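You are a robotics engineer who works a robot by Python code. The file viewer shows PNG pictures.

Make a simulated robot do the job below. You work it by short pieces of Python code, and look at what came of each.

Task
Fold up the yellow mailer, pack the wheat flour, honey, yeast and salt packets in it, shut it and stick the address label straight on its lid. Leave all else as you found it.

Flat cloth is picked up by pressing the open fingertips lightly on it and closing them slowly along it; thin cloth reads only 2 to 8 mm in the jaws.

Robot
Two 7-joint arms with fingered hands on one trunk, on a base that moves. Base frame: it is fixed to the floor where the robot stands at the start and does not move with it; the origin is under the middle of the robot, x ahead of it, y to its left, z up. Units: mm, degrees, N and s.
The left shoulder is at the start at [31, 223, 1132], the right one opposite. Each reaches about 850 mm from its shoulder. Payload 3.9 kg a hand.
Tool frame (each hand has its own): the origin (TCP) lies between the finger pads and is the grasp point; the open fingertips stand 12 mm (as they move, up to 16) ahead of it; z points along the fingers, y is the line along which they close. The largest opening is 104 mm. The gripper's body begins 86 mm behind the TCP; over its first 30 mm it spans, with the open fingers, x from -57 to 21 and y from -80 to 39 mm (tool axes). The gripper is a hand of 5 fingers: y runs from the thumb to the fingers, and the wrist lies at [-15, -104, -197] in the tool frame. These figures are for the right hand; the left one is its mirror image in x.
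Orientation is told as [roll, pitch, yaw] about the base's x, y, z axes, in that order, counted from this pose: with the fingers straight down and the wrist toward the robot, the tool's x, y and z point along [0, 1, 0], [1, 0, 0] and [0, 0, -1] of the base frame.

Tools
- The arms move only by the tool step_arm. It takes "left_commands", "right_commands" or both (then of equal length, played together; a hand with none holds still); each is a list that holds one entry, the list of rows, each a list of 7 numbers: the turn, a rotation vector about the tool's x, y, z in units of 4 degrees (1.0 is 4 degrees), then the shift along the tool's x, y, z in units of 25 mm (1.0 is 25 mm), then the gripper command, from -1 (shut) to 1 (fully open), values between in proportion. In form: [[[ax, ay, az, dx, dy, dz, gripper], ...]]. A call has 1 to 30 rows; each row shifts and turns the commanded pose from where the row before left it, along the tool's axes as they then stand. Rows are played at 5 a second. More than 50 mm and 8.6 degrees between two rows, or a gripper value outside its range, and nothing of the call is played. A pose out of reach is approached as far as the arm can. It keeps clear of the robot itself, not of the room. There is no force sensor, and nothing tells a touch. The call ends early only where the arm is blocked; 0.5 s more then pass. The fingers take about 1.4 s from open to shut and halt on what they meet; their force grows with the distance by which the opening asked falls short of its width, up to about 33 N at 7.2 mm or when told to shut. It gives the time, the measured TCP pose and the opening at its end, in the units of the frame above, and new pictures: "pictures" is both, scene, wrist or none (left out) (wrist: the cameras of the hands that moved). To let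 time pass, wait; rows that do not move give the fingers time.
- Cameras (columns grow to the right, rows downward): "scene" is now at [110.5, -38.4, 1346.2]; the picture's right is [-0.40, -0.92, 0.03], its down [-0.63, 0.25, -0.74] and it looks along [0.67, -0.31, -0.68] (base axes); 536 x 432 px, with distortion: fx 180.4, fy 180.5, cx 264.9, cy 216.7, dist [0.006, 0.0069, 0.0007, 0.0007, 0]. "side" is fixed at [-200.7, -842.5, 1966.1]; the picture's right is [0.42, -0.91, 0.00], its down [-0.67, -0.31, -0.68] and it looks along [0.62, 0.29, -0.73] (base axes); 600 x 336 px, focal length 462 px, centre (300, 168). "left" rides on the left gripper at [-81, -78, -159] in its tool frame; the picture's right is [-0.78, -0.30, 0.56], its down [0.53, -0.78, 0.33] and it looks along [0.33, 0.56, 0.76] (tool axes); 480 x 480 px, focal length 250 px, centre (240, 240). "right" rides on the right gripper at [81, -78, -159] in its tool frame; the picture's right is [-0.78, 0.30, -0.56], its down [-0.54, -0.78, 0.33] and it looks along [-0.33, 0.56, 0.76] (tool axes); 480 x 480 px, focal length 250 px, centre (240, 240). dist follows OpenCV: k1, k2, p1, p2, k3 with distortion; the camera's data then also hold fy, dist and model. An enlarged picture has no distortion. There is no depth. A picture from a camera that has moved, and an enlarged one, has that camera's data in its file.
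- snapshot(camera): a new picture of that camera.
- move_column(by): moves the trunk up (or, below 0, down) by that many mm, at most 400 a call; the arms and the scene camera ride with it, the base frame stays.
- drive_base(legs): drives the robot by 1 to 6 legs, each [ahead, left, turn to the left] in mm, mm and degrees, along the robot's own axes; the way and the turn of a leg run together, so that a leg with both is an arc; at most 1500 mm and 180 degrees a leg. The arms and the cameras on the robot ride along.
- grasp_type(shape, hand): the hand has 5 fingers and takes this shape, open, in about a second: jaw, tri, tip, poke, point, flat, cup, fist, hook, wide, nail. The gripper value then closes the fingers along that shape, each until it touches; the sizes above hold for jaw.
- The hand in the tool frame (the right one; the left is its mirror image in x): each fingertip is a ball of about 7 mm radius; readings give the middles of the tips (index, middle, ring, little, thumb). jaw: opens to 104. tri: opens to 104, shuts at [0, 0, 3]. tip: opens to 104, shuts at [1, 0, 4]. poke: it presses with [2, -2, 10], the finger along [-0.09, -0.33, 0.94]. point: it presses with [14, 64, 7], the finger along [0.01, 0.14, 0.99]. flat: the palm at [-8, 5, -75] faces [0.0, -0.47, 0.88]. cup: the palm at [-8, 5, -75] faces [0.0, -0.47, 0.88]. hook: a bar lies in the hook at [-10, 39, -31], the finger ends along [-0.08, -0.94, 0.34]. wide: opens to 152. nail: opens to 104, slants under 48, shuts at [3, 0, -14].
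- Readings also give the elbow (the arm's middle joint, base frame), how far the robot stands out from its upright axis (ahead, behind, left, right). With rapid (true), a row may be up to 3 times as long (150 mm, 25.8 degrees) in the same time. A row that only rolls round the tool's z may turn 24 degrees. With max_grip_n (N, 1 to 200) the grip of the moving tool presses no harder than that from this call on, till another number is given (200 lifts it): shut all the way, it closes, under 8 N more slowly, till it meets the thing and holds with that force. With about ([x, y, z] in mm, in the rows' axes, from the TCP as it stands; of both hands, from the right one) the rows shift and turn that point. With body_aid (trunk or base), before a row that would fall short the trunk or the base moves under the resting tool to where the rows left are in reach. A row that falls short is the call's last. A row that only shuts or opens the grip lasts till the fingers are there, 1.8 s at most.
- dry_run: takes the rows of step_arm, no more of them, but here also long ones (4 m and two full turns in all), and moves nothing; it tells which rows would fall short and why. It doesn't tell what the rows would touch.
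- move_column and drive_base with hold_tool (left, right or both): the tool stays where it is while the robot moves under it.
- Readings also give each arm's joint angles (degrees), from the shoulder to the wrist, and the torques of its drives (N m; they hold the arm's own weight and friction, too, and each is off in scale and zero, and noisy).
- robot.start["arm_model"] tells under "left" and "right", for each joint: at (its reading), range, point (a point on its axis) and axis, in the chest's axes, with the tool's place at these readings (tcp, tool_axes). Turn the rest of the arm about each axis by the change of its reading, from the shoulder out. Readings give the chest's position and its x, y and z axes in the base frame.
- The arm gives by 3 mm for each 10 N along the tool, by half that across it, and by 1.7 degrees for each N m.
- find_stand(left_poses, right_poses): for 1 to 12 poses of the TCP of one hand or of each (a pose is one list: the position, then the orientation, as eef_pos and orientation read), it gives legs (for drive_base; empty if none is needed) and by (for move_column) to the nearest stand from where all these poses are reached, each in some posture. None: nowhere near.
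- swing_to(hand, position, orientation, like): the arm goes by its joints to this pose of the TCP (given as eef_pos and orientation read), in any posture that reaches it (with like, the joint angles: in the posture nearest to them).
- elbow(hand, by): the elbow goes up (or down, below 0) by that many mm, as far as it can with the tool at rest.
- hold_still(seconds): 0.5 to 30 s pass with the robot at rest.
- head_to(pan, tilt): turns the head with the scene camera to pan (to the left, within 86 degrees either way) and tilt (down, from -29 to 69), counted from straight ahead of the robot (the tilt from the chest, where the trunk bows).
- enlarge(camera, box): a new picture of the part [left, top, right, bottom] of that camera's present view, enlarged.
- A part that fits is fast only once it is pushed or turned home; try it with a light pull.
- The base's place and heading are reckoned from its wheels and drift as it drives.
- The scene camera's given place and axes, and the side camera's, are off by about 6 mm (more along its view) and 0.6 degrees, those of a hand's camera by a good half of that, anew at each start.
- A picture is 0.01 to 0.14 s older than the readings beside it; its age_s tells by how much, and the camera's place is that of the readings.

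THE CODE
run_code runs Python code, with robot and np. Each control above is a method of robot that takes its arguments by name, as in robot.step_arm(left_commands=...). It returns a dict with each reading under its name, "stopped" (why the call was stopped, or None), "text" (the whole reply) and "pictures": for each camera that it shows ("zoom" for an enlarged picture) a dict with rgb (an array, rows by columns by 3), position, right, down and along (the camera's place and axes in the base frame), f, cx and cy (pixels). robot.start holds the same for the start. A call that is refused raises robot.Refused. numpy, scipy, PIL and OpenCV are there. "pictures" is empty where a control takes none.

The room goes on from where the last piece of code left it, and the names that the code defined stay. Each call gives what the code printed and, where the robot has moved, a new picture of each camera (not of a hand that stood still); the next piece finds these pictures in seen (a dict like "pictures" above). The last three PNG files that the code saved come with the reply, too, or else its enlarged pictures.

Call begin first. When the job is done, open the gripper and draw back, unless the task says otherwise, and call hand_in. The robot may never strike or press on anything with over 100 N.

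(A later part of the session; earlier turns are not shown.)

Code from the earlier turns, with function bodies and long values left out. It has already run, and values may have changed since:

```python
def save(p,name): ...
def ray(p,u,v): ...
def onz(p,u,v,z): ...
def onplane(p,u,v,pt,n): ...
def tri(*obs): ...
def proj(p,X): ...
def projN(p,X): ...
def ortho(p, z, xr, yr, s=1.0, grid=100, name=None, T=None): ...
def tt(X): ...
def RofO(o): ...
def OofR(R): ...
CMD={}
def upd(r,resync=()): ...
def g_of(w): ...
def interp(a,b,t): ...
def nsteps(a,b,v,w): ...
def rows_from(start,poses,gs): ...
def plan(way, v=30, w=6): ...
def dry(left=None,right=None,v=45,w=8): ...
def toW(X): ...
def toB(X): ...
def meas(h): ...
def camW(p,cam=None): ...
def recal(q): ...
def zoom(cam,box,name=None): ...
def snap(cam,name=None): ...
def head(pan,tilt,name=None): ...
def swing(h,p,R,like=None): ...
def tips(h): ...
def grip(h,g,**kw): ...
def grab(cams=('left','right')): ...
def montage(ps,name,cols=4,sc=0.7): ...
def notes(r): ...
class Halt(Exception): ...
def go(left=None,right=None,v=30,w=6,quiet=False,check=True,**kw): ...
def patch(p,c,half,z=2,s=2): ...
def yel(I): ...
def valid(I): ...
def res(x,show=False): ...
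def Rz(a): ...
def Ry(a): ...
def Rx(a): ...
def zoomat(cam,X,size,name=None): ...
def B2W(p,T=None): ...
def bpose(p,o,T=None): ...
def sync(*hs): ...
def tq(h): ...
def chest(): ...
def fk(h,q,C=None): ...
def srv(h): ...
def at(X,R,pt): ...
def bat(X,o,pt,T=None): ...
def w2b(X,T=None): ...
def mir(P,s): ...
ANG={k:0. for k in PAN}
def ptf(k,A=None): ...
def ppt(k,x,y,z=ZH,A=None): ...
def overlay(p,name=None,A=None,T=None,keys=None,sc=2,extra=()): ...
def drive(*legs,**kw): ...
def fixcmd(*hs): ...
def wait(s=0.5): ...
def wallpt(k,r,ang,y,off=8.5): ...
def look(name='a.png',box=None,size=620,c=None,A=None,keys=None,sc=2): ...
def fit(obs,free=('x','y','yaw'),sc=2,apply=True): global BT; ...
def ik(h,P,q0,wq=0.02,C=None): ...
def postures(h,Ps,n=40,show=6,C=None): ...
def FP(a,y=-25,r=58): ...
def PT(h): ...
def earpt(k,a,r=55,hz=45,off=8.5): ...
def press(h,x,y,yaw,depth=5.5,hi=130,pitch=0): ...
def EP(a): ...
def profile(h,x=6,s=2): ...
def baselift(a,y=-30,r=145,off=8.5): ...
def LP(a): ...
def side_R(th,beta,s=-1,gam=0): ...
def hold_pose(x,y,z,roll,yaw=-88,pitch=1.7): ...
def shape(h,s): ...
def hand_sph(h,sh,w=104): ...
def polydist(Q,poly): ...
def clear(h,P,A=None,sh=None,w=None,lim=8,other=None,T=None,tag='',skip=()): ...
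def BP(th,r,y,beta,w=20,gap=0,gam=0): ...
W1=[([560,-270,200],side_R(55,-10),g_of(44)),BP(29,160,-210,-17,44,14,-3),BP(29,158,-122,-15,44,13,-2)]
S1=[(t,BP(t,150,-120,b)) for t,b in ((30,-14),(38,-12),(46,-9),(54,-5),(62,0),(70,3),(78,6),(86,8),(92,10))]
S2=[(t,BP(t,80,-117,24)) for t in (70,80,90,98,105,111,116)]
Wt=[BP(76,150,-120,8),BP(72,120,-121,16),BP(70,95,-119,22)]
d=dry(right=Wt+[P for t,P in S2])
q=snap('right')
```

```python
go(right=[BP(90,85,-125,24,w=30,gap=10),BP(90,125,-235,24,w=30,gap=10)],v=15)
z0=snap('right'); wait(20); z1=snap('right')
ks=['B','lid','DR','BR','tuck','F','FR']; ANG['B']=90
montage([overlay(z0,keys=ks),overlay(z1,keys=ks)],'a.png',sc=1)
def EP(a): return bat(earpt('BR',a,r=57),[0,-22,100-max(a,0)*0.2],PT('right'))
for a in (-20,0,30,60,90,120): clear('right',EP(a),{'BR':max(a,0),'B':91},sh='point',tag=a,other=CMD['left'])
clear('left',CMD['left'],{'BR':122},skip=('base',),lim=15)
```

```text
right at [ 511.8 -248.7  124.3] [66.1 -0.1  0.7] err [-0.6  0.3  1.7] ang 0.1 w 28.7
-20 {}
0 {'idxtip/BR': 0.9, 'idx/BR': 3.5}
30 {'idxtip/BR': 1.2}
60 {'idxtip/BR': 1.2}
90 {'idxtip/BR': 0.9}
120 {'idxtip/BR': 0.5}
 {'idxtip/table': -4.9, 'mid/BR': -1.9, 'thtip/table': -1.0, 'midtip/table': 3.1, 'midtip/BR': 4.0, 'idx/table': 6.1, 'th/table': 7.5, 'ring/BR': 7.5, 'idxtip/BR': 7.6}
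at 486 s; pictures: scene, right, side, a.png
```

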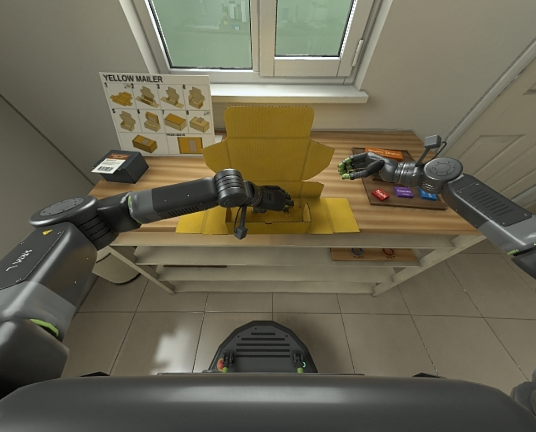

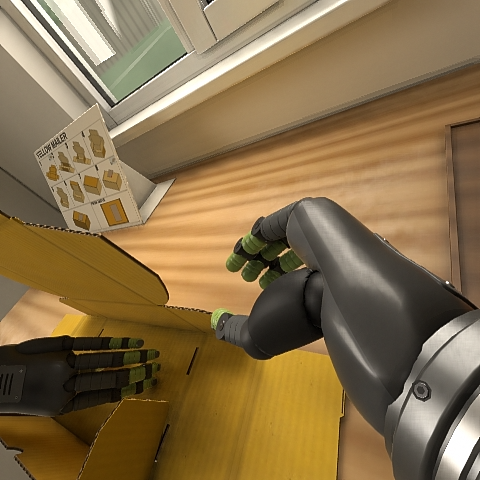

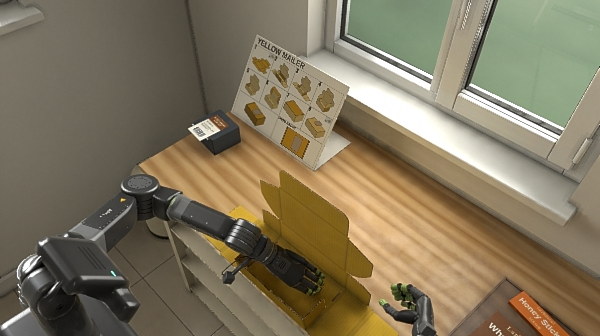

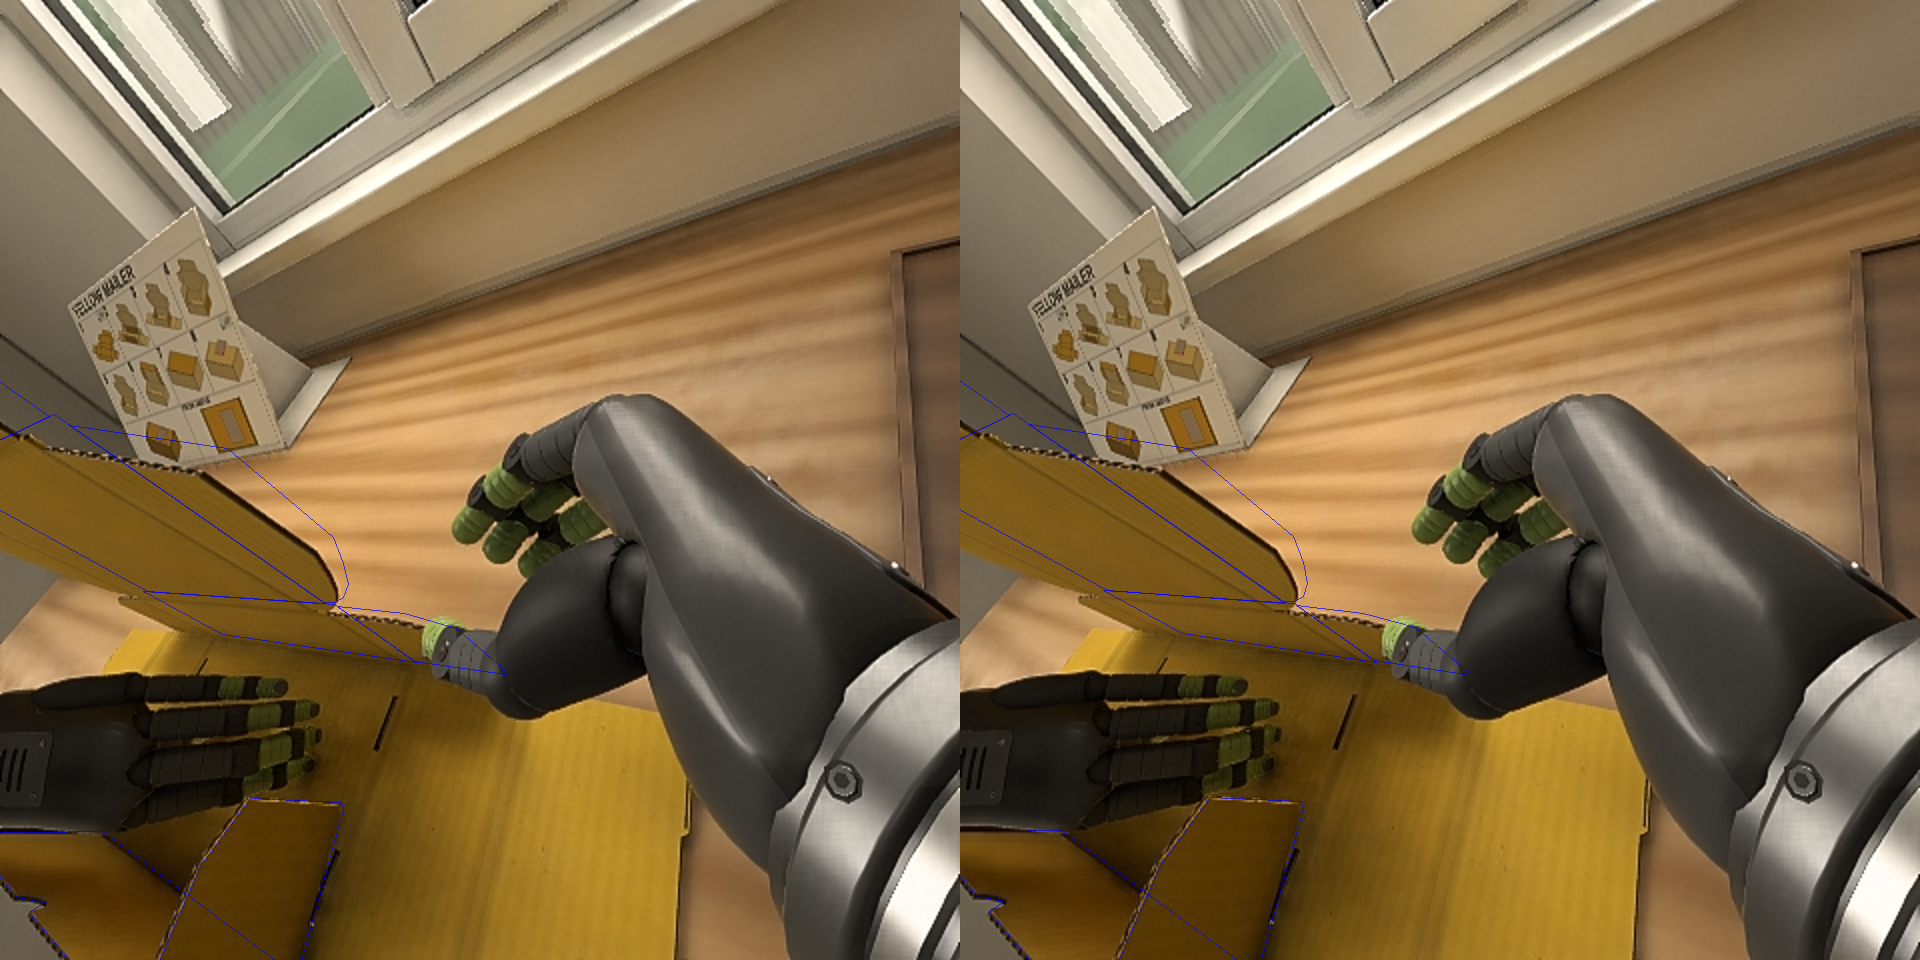

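```python
ANG['B']=92
go(left=[hold_pose(5,-10,18,28),hold_pose(5,22,18,28)],v=10,quiet=True); fixcmd('left'); t=tq('left')
go(left=hold_pose(5,22,5.5,28),v=4); print(tq('left')-t)
go(right=bat([110,-270,130],[0,-22,95],PT('right')))
shape('right','point')
d=dry(right=[bat(earpt('BR',-20,r=57)+[0,-50,10],[0,-22,100],PT('right'))]+[EP(a) for a in range(-20,125,10)]); assert d['text'].startswith('every')
go(right=[bat(earpt('BR',-20,r=57)+[0,-50,10],[0,-22,100],PT('right')),EP(-20)],v=20)
go(right=[EP(a) for a in range(-10,61,10)],v=8)
ANG['BR']=60
overlay(snap('right'),'b.png',keys=ks)
go(right=[EP(a) for a in range(70,121,10)]+[EP(124)],v=8); wait(1)
go(right=[EP(a) for a in (110,95,80,65)],v=8)
ANG['BR']=90;ANG['B']=90
overlay(snap('right'),'c.png',keys=ks)
p=look('a.png',size=500,c=B2W([40,-40,80]))
```

```text
left at [439.2  12.1  13.6] [ 28.4  -0.  -86.8] err [-1.3 -1.1  4.5] ang 0.7 w 102.9
[-2.9  1.1 -1.7 -0.5  0.2 -0.5 -0.2]
right hand would fall short: row 11, 12, 13, 14, 15, 16, 17 (row 11: the arm is stretched; short by 6.0 mm and 6.0 degrees; no clear posture reaches the last pose from here; it does with the base 100.0 mm ahead and 0.0 to the left and the trunk moved by -150.0; it does with the tool turned by [-25.0, -14.0, -8.0] degrees about the base axes; with body_aid the robot looks for a place from which the rows are in reach)
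right fingertips at the last pose, as now bent (base frame): [[384.0, -907.0, 962.0], [401.0, -911.0, 962.0], [417.0, -916.0, 965.0], [430.0, -923.0, 978.0], [380.0, -949.0, 946.0]]
Traceback (most recent call last):
  File "code63", line 5, in <module>
    go(right=bat([110,-270,130],[0,-22,95],PT('right')))
    ~~^^^^^^^^^^^^^^^^^^^^^^^^^^^^^^^^^^^^^^^^^^^^^^^^^^
  File "code15", line 15, in go
    print(d['text']); raise Halt('not in reach')
                      ^^^^^^^^^^^^^^^^^^^^^^^^^^
Halt: not in reach
at 489 s; pictures: scene, left, side
```

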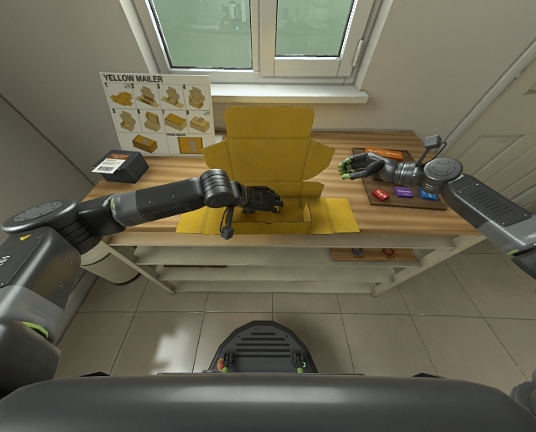

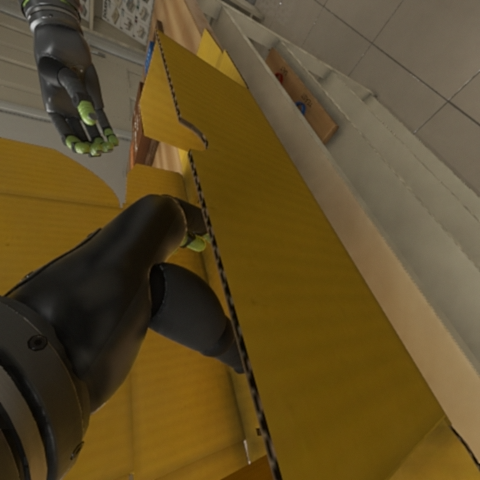

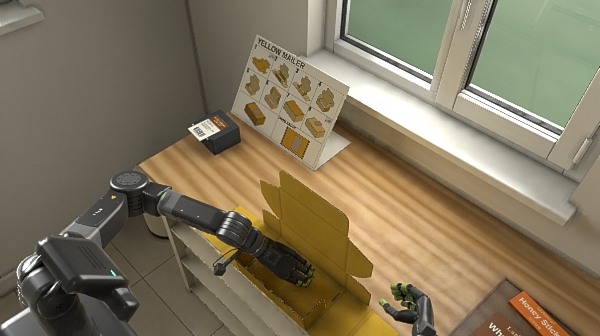

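```python
def POK(h): return [1,5,4.5] if h=='right' else [-1,5,4.5]
def side_Rh(h,th,beta,gam=0):
    R=side_R(th,beta,gam=gam)
    if h=='left': M=np.diag([1,-1,1.]); R=M@R@np.diag([-1,1,1.])
    return R
def EP(a,h='right',dy=0):
    k='BR' if h=='right' else 'BL'; s=1 if h=='left' else -1
    return bat(earpt(k,a,r=59,hz=50)+[0,s*dy,dy*0.4],Rz(s*(10+max(a,0)*0.12))@side_Rh(h,90,30),POK(h))
for a in (-20,0,30,60,90,124): clear('right',EP(a),{'BR':max(a,0),'B':91},sh='poke',tag=a,other=CMD['left'])
shape('right','poke')
d=dry(right=[EP(-20,dy=70)]+[EP(a) for a in range(-20,125,10)]); assert d['text'].startswith('every')
go(right=[EP(-20,dy=70),EP(-20)],v=20)
go(right=[EP(a) for a in range(-10,61,10)],v=8)
ANG['BR']=60
overlay(snap('right'),'b.png',keys=ks)
```

```text
-20 {'th/BR': -2.5}
0 {'idxtip/BR': -0.9, 'idx/BR': -0.1}
30 {'idxtip/BR': -0.8, 'idx/BR': 6.0}
60 {'idxtip/BR': -0.4}
90 {'idxtip/BR': -0.0}
124 {'th/FR': -8.4, 'idxtip/BR': 0.5}
right poke [[2.1, 0.3, 3.1], [-9.4, -3.9, -47.5], [-25.6, -7.2, -55.2], [-36.9, -8.2, -62.2], [5.9, -2.6, -41.3]]
every row is in reach
right fingertips at the last pose, as now bent (base frame): [[353.0, -675.0, 901.0], [316.0, -708.0, 917.0], [304.0, -717.0, 907.0], [295.0, -725.0, 900.0], [326.0, -700.0, 927.0]]
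right at [ 536.8 -185.4   56.9] [60.1 -0.2 -9.4] err [ 0.5 -1.8  3.1] ang 0.3 w 0.1
right at [ 464.  -175.8   54. ] [ 59.7  -0.4 -17.2] err [ 3.3 -7.6  2.8] ang 0.9 w 0.1
at 497 s; pictures: scene, right, left, side, b.png
```

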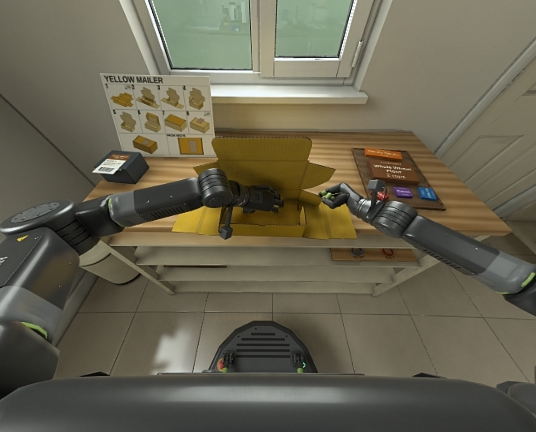

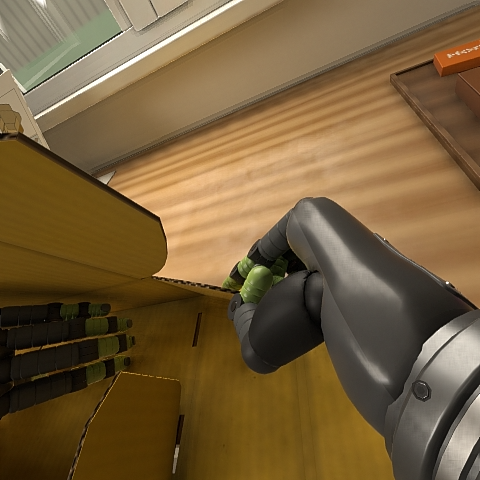

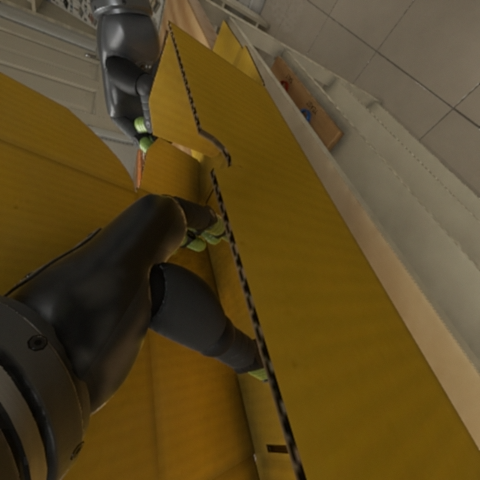

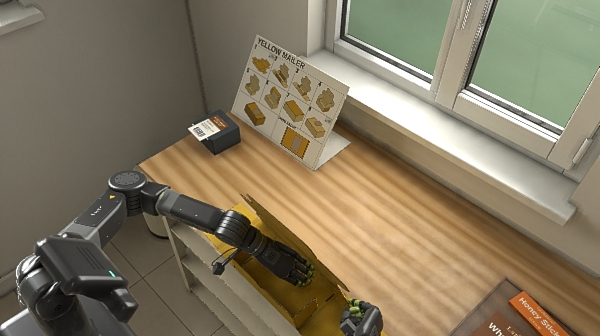

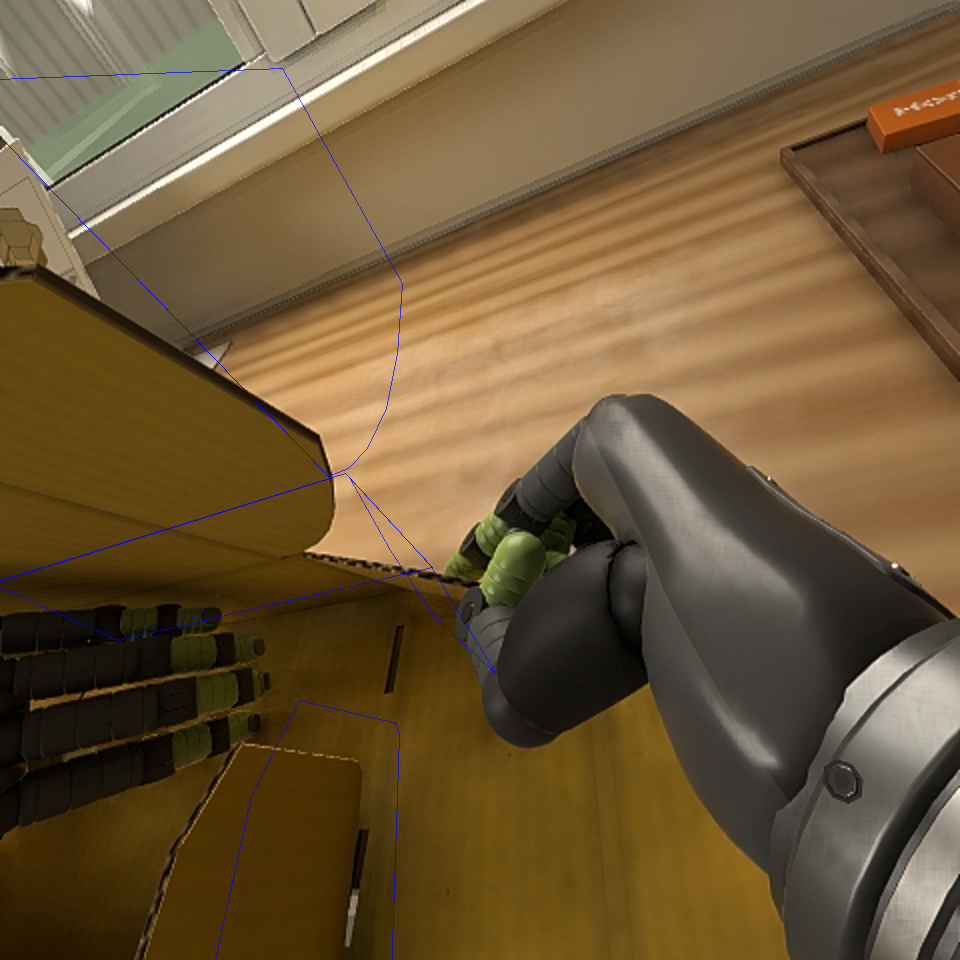

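```python
print(tq('right'),tq('left'),meas('left')[0]-CMD['left'][0])
go(right=[EP(a) for a in (45,30,15,0,-10)],v=10)
go(right=EP(-10,dy=60),v=10)
ANG['BR']=0; ANG['B']=95
overlay(snap('right'),'b.png',keys=ks)
p=look('a.png',size=640,c=B2W([20,0,80]))
```

```text
[ 6.5  1.9  3.2  7.8  0.6  1.8 -0.1] [10.  -0.2  0.1 -1.  -0.5 -0.9 -0.1] [-4.6 -2.9 10.1]
right at [ 526.4 -187.1   54.4] [60.2 -0.1 -9.1] err [-0.4  0.7  0.9] ang 0.3 w 0.1
right at [ 528.  -247.9   77.3] [60.2 -0.1 -9.1] err [ 0.5 -0.  -0.2] ang 0.3 w 0.1
at 502 s; pictures: scene, right, left, side, b.png, a.png
```

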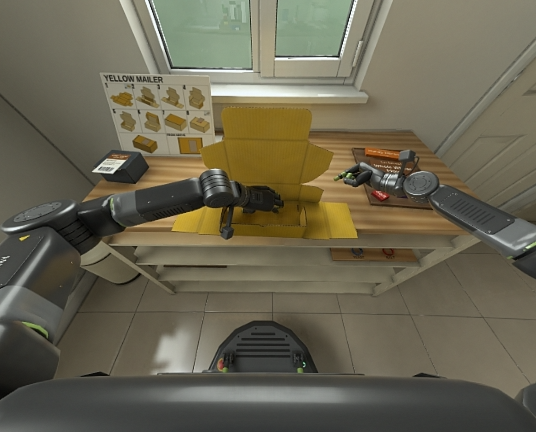

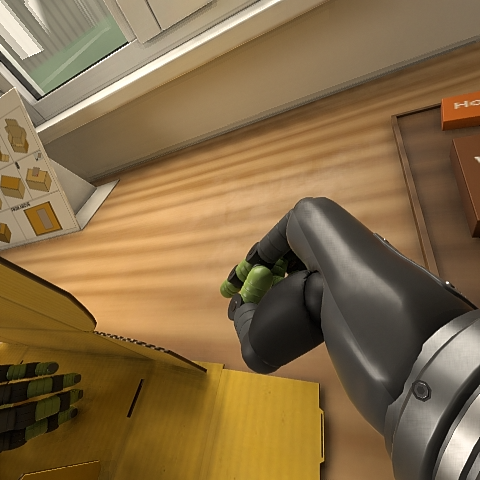

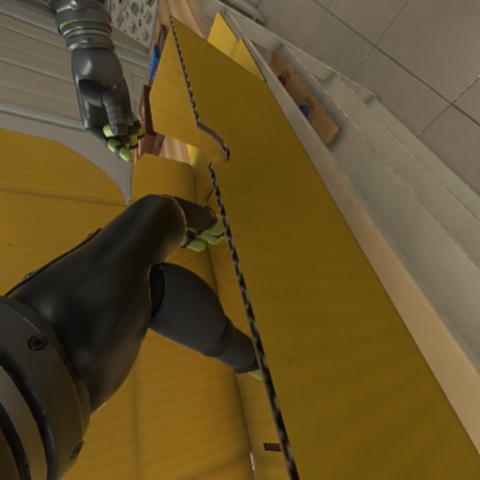

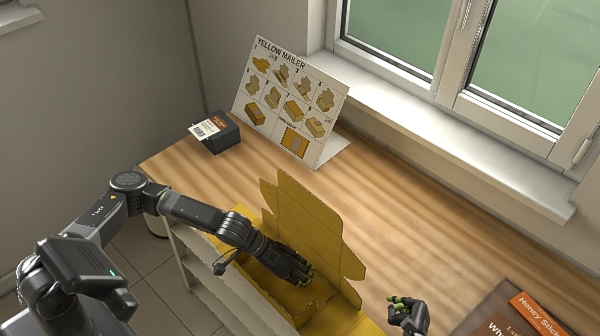

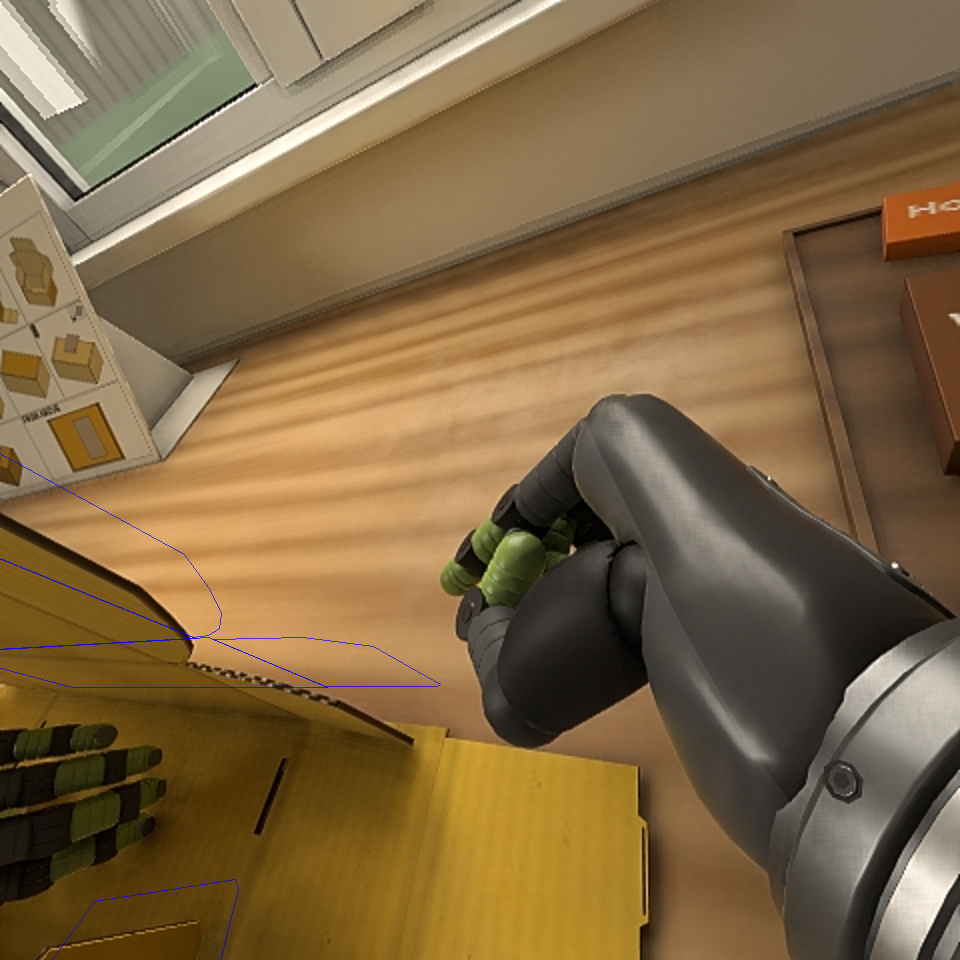

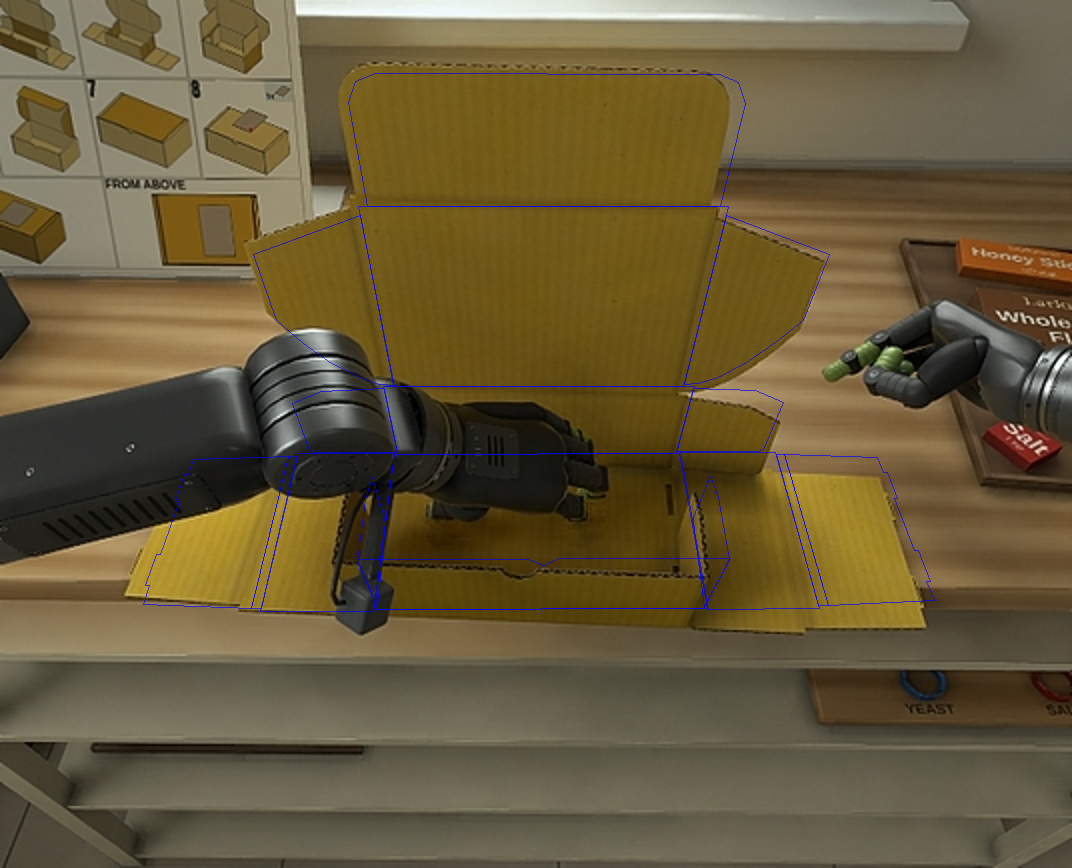

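```python
q=snap('right')
fit([(p,'IL',(-73.5,293.5),(125,596)),(p,'IR',(-73.5,-293.5),(927,627)),(p,'IR',(73.5,-293.5),(882,477)),(p,'SR',(-80,-206),(805,632)),(p,'F',(-162.5,120),(332,562)),(p,'F',(-162.5,-120),(708,578)),(p,'DL',(282,185),(246,242)),(p,'DR',(282,-185),(825,261)),(p,'BR',(143,-194.5),(780,422)),(q,'BR',(81,-191),(412,742)),(q,'B',(161.5,-120),(190,664)),(q,'SR',(80,-206),(446,728))],('x','y','yaw','F','B','lid','BR'))
overlay(p,'a.png')
def hold_pose(x,y,z,roll,yaw=-88,pitch=1.7):
    R=Ry(-roll)@RofO([0,pitch*roll/28,yaw]); return bat([x,y,z],R,[-3,0,2.5])
for x in (16,20,24): clear('left',hold_pose(x,20,11,0,-90),{'B':88,'lid':0,'BR':122},skip=('base',),tag=x)
def EP(a,h='right',dy=0):
    k='BR' if h=='right' else 'BL'; s=1 if h=='left' else -1; u=max(a,0)
    return bat(earpt(k,a,r=43+min(u,60)*0.25,hz=42-min(u,60)*0.05,off=8.5+8*max(0,1-u/50))+[0,s*dy,dy*0.5],Rz(-s*(u*0.33))@side_Rh(h,74,45),[-6*s,59,3.5])+(1.0,)
for a in (-20,0,15,30,45,60,90,124): clear('right',EP(a),{'BR':max(a,0),'B':88},sh='jaw',tag=a,other=hold_pose(20,20,11,0,-90))
```

```text
{'x': 425.9, 'y': 1.3, 'yaw': -2.4, 'F': 79.8, 'B': 91.8, 'lid': 0.6, 'BR': 5.6} res [1.8 1.9 3.4 0.5 0.5 1.2 1.5 1.4 0.3 1.1 1.9 1. ]
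16 {'wrist/DL': 2.8, 'idxtip/table': 3.0, 'midtip/table': 3.0, 'thtip/table': 3.0, 'wrist/lid': 4.1, 'ringtip/table': 6.5, 'lit/lid': 7.0, 'lit/B': 7.6}
20 {'wrist/DL': -1.2, 'wrist/lid': 0.2, 'idxtip/table': 3.0, 'midtip/table': 3.0, 'thtip/table': 3.0, 'lit/lid': 3.0, 'lit/B': 3.6, 'littip/B': 5.6, 'palm/lid': 5.9}
24 {'wrist/DL': -5.2, 'wrist/lid': -3.6, 'lit/lid': -1.0, 'lit/B': -0.4, 'littip/B': 1.6, 'palm/lid': 1.9, 'idxtip/table': 3.0, 'midtip/table': 3.0, 'thtip/table': 3.0}
-20 {}
0 {'idx/BR': 0.3, 'ring/BR': 0.7, 'ringtip/BR': 0.9, 'midtip/BR': 2.7, 'idxtip/BR': 5.2, 'mid/BR': 6.0}
15 {'idxtip/BR': 2.9, 'idx/BR': 4.6, 'midtip/BR': 4.8}
30 {'idxtip/BR': 0.9, 'idx/BR': 5.5, 'midtip/BR': 6.8}
45 {'idxtip/BR': -1.0, 'idx/BR': 5.9}
60 {'idxtip/BR': -1.3, 'idx/BR': 6.9}
90 {'idxtip/BR': -0.0, 'idx/BR': 7.4, 'ringtip/SR': 7.6}
124 {'idxtip/BR': 1.4, 'mid/BR': 2.0, 'idx/BR': 3.3, 'midtip/BR': 7.0, 'ringtip/base': 7.8}
at 502 s; pictures: a.png
```

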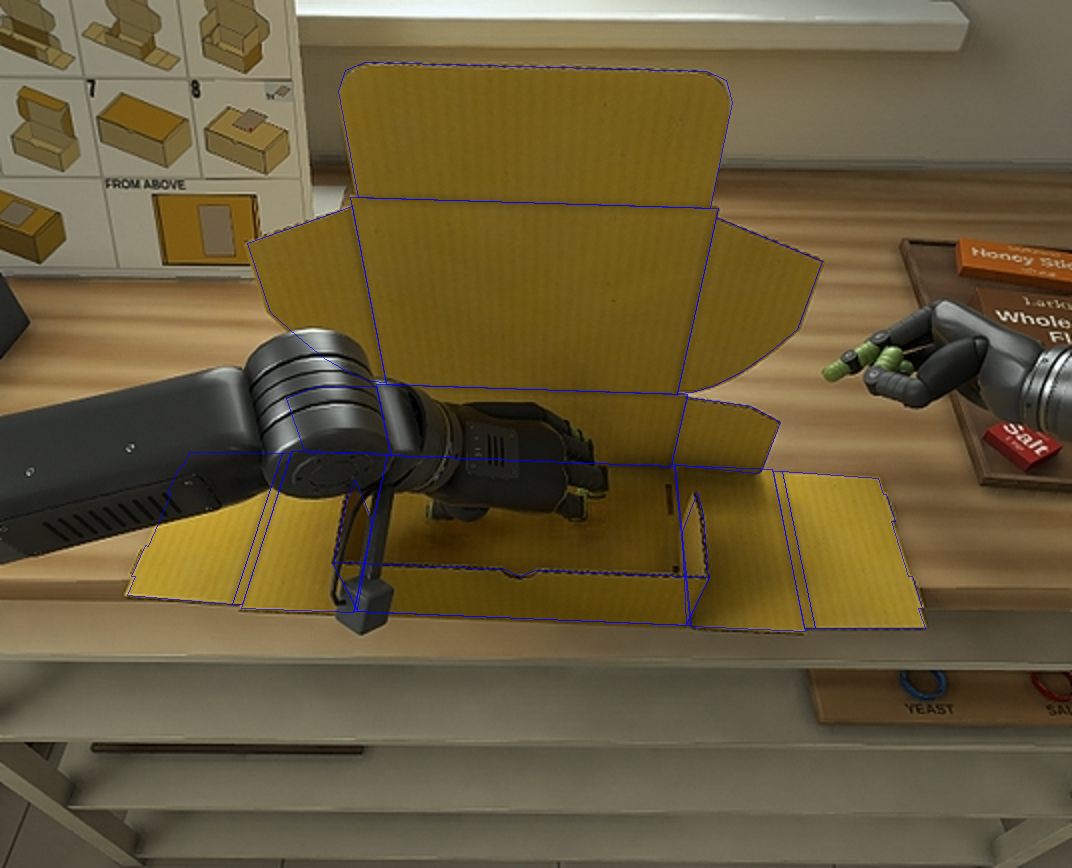

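```python
c=CMD['left']; go(left=(c[0]+[0,0,11],c[1]),v=6,quiet=True)
go(left=hold_pose(10,20,16,3,-90),w=4,quiet=True); fixcmd('left')
go(left=hold_pose(29,20,15,3,-90),v=5); t=tq('left')
go(left=hold_pose(29,20,6,3,-90),v=4); print(tq('left')-t)
go(right=bat([120,-290,110],side_R(80,35),[6,59,3.5]))
shape('right','jaw')
ANG['B']=87
q=snap('right'); overlay(q,'b.png'); p=look('a.png',size=640,c=B2W([20,0,80]))
```

```text
left at [458.   19.4  18.6] [  3.2   0.5 -92.2] err [-0.6 -0.5  0.9] ang 0.4 w 102.9
left at [459.1  20.3  14.2] [  3.3  -0.4 -92.3] err [0.6 0.4 5.5] ang 0.7 w 101.5
[-3.9 -0.6 -2.3 -1.4 -0.5 -0.4 -0.1]
right at [ 475.1 -296.4  117.3] [55.1 10.1 -2.5] err [ 0.3  0.9 -0.1] ang 0.2 w 0.1
right jaw [[5.1, 56.5, 3.3], [-11.3, 59.3, 3.4], [-27.9, 59.0, 1.2], [-42.9, 56.5, -19.3], [0.2, -60.1, 1.3]]
at 511 s; pictures: scene, right, left, side, b.png, a.png
```

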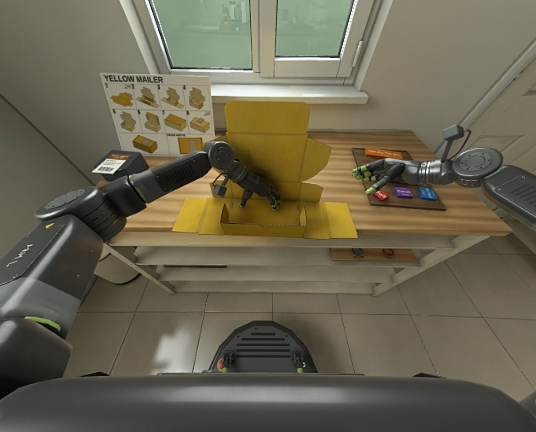

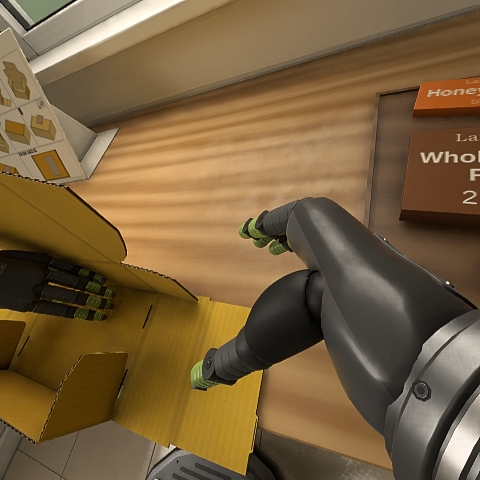

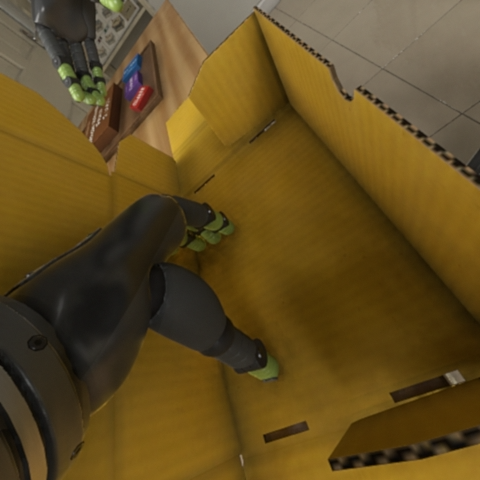

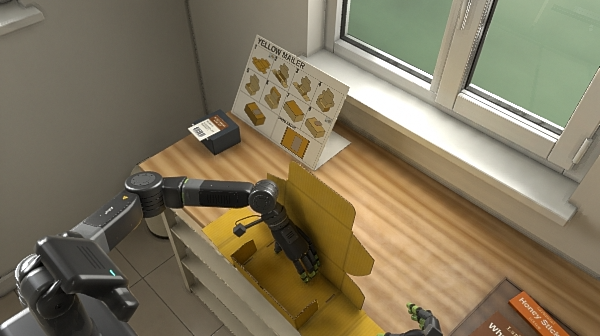

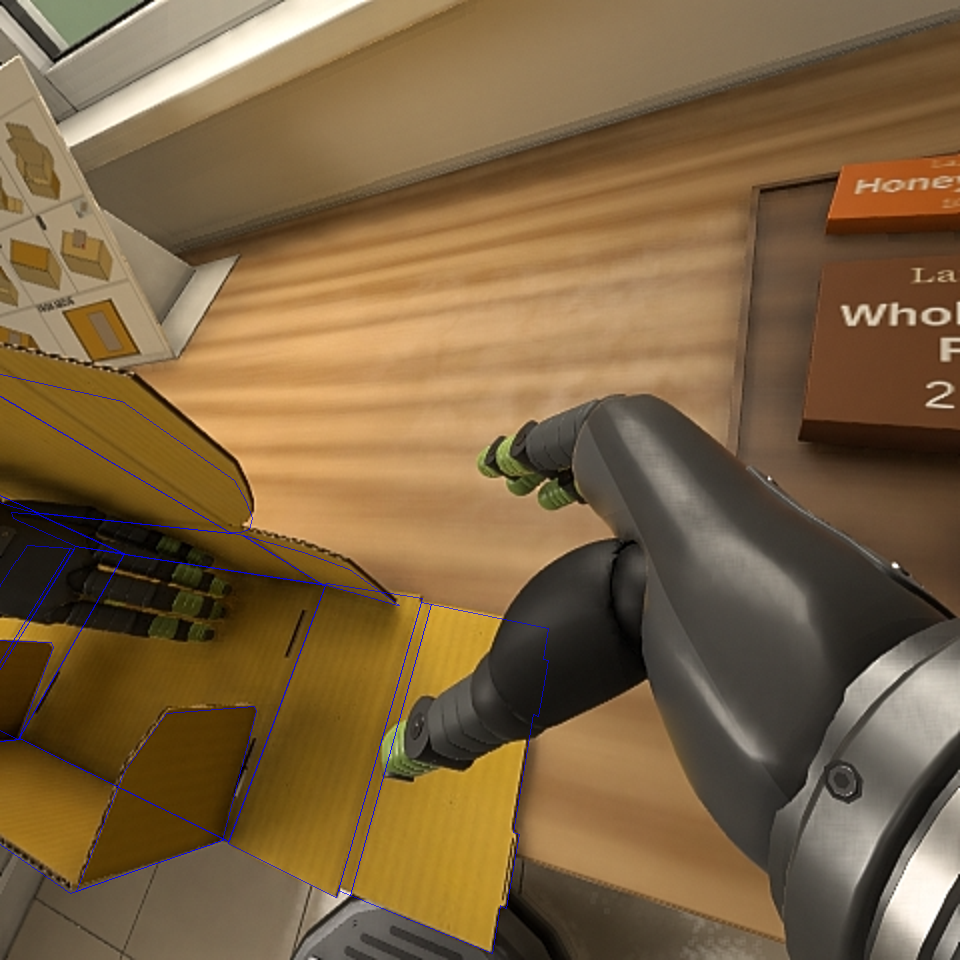

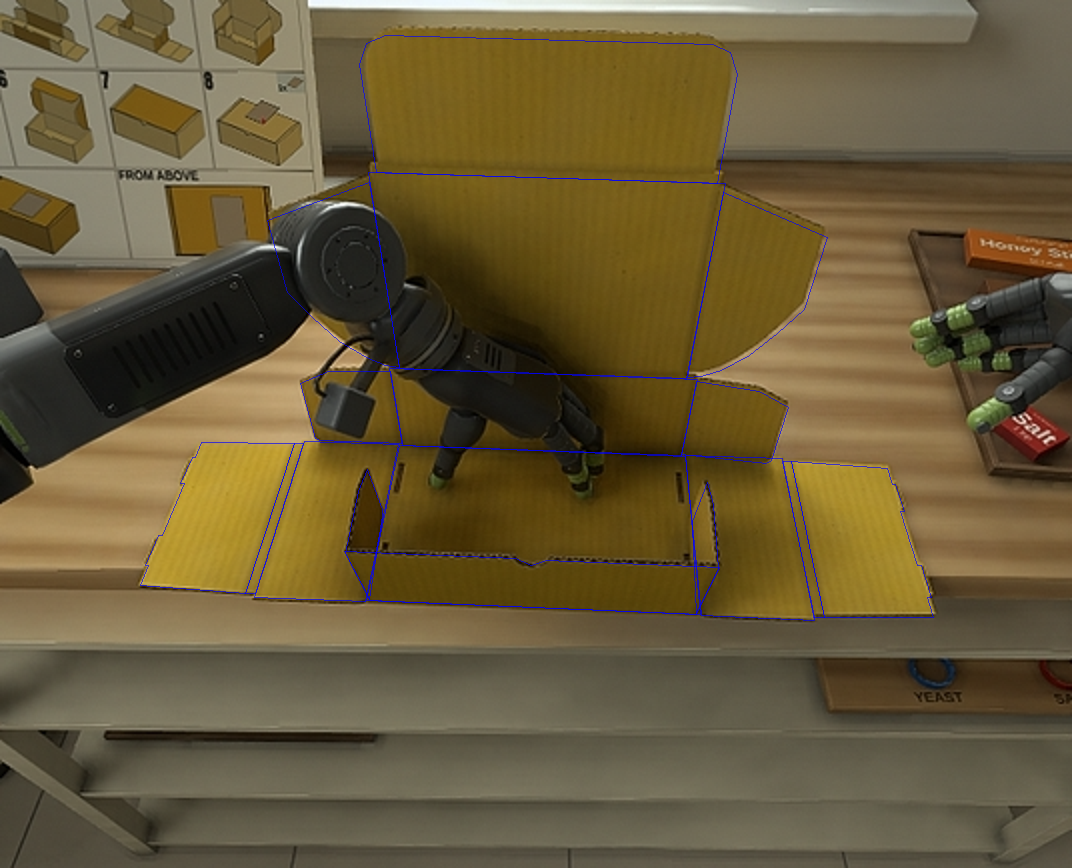

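```python
ANG['B']=85; ANG['lid']=0
d=dry(right=[EP(-15,dy=70)]+[EP(a) for a in range(-15,126,10)]); assert d['text'].startswith('every')
go(right=[EP(-15,dy=70),EP(-15)],v=20); fixcmd('right')
def guarded(h,Ps,lim=4.5,v=8,w=4,names=None):
    for i,P in enumerate(Ps):
        go(**{h:P},v=v,w=w,quiet=True); e=meas(h)[0]-CMD[h][0]; print(names[i] if names else i,e,tq(h))
        if np.linalg.norm(e)>lim: print('LOAD'); return False
    return True
As=[0,15,30,45,60]
guarded('right',[EP(a) for a in As],names=As)
ANG['BR']=60
overlay(snap('right'),'b.png',keys=ks)
```

```text
every row is in reach
right fingertips at the last pose, as now bent (base frame): [[355.0, -665.0, 896.0], [357.0, -677.0, 883.0], [359.0, -691.0, 873.0], [366.0, -714.0, 877.0], [250.0, -708.0, 925.0]]
right at [ 471.6 -163.9   55.3] [45.3 16.  -2.2] err [ 0.2  0.8 -0.2] ang 0.3 w 97.8
0 [-0.4 -0.8  0. ] [13.4  3.3  7.7  1.4  0.1  0.8  0. ]
15 [ 0.2 -0.2 -1.1] [12.1  4.   7.6  0.9  0.3  0.6 -0.1]
30 [ 0.5 -1.3  1. ] [12.1  3.5  7.   1.6  0.4  0.5 -0. ]
45 [0.1 1.4 0.3] [11.7  4.   7.2  1.6  0.6  0.5 -0.1]
60 [ 0.9 -0.3 -0.8] [11.8  2.9  7.1  1.4  0.7  0.4 -0.1]
at 523 s; pictures: scene, right, side, b.png
```

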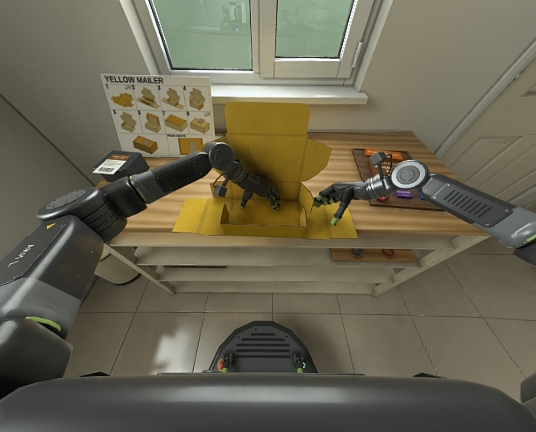

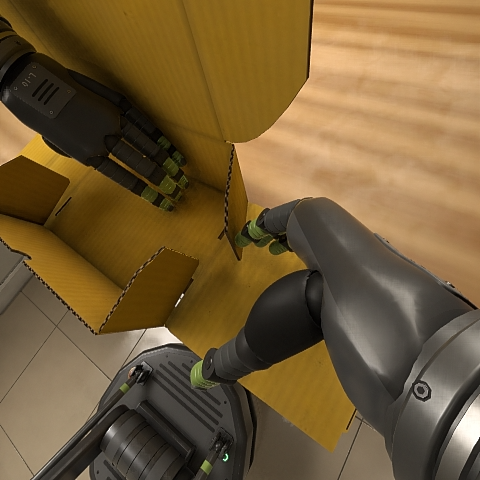

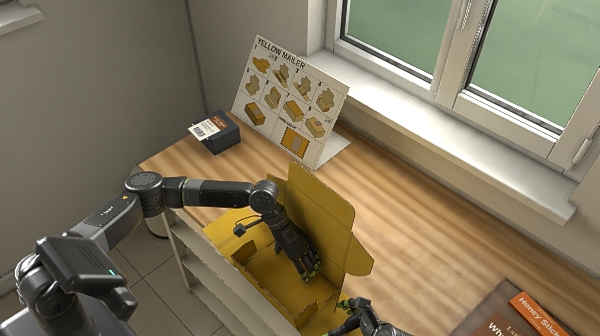

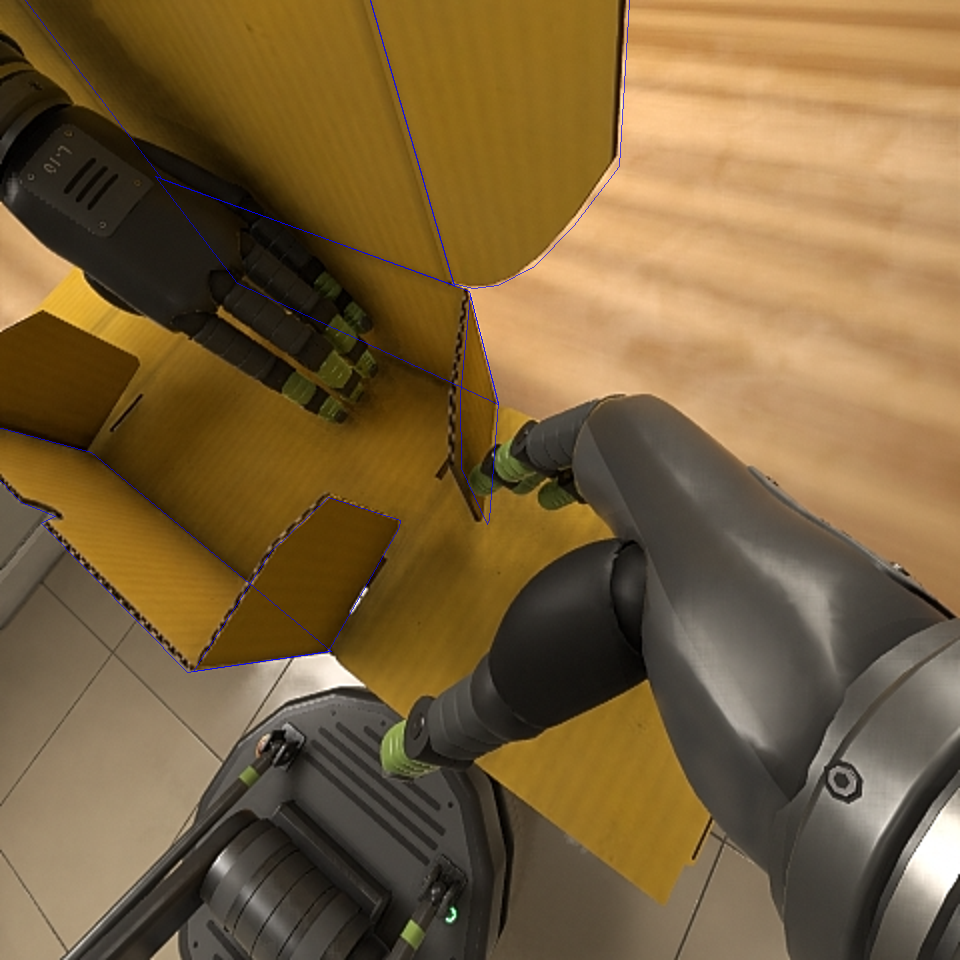

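```python
As=[75,90,105,115,123]
guarded('right',[EP(a) for a in As],names=As); wait(1)
ANG['BR']=123; overlay(snap('right'),'b.png',keys=ks)
go(right=[EP(a) for a in (110,95,80)]+[EP(75,dy=40)],v=10)
ANG['BR']=90; overlay(snap('right'),'a.png',keys=ks)
```

```text
75 [-0.8  1.4 -0.1] [12.3  3.6  7.   1.8  0.6  0.6  0. ]
90 [0.3 1.5 0.6] [13.8  2.4  7.3  1.9  0.6  0.7  0. ]
105 [-1.2 -0.5  1.6] [13.9  2.3  7.4  1.4  0.6  0.7  0. ]
115 [0.2 0.1 0.3] [14.9  1.9  7.   1.5  0.7  0.7  0. ]
123 [-0.5 -0.2 -0.8] [14.8  2.2  7.4  1.8  0.7  0.7  0. ]
right at [ 396.4 -212.2   78.6] [45.2 15.9 22.4] err [-0.2 -1.2 -1. ] ang 0.2 w 97.4
at 535 s; pictures: scene, right, side, b.png, a.png
```

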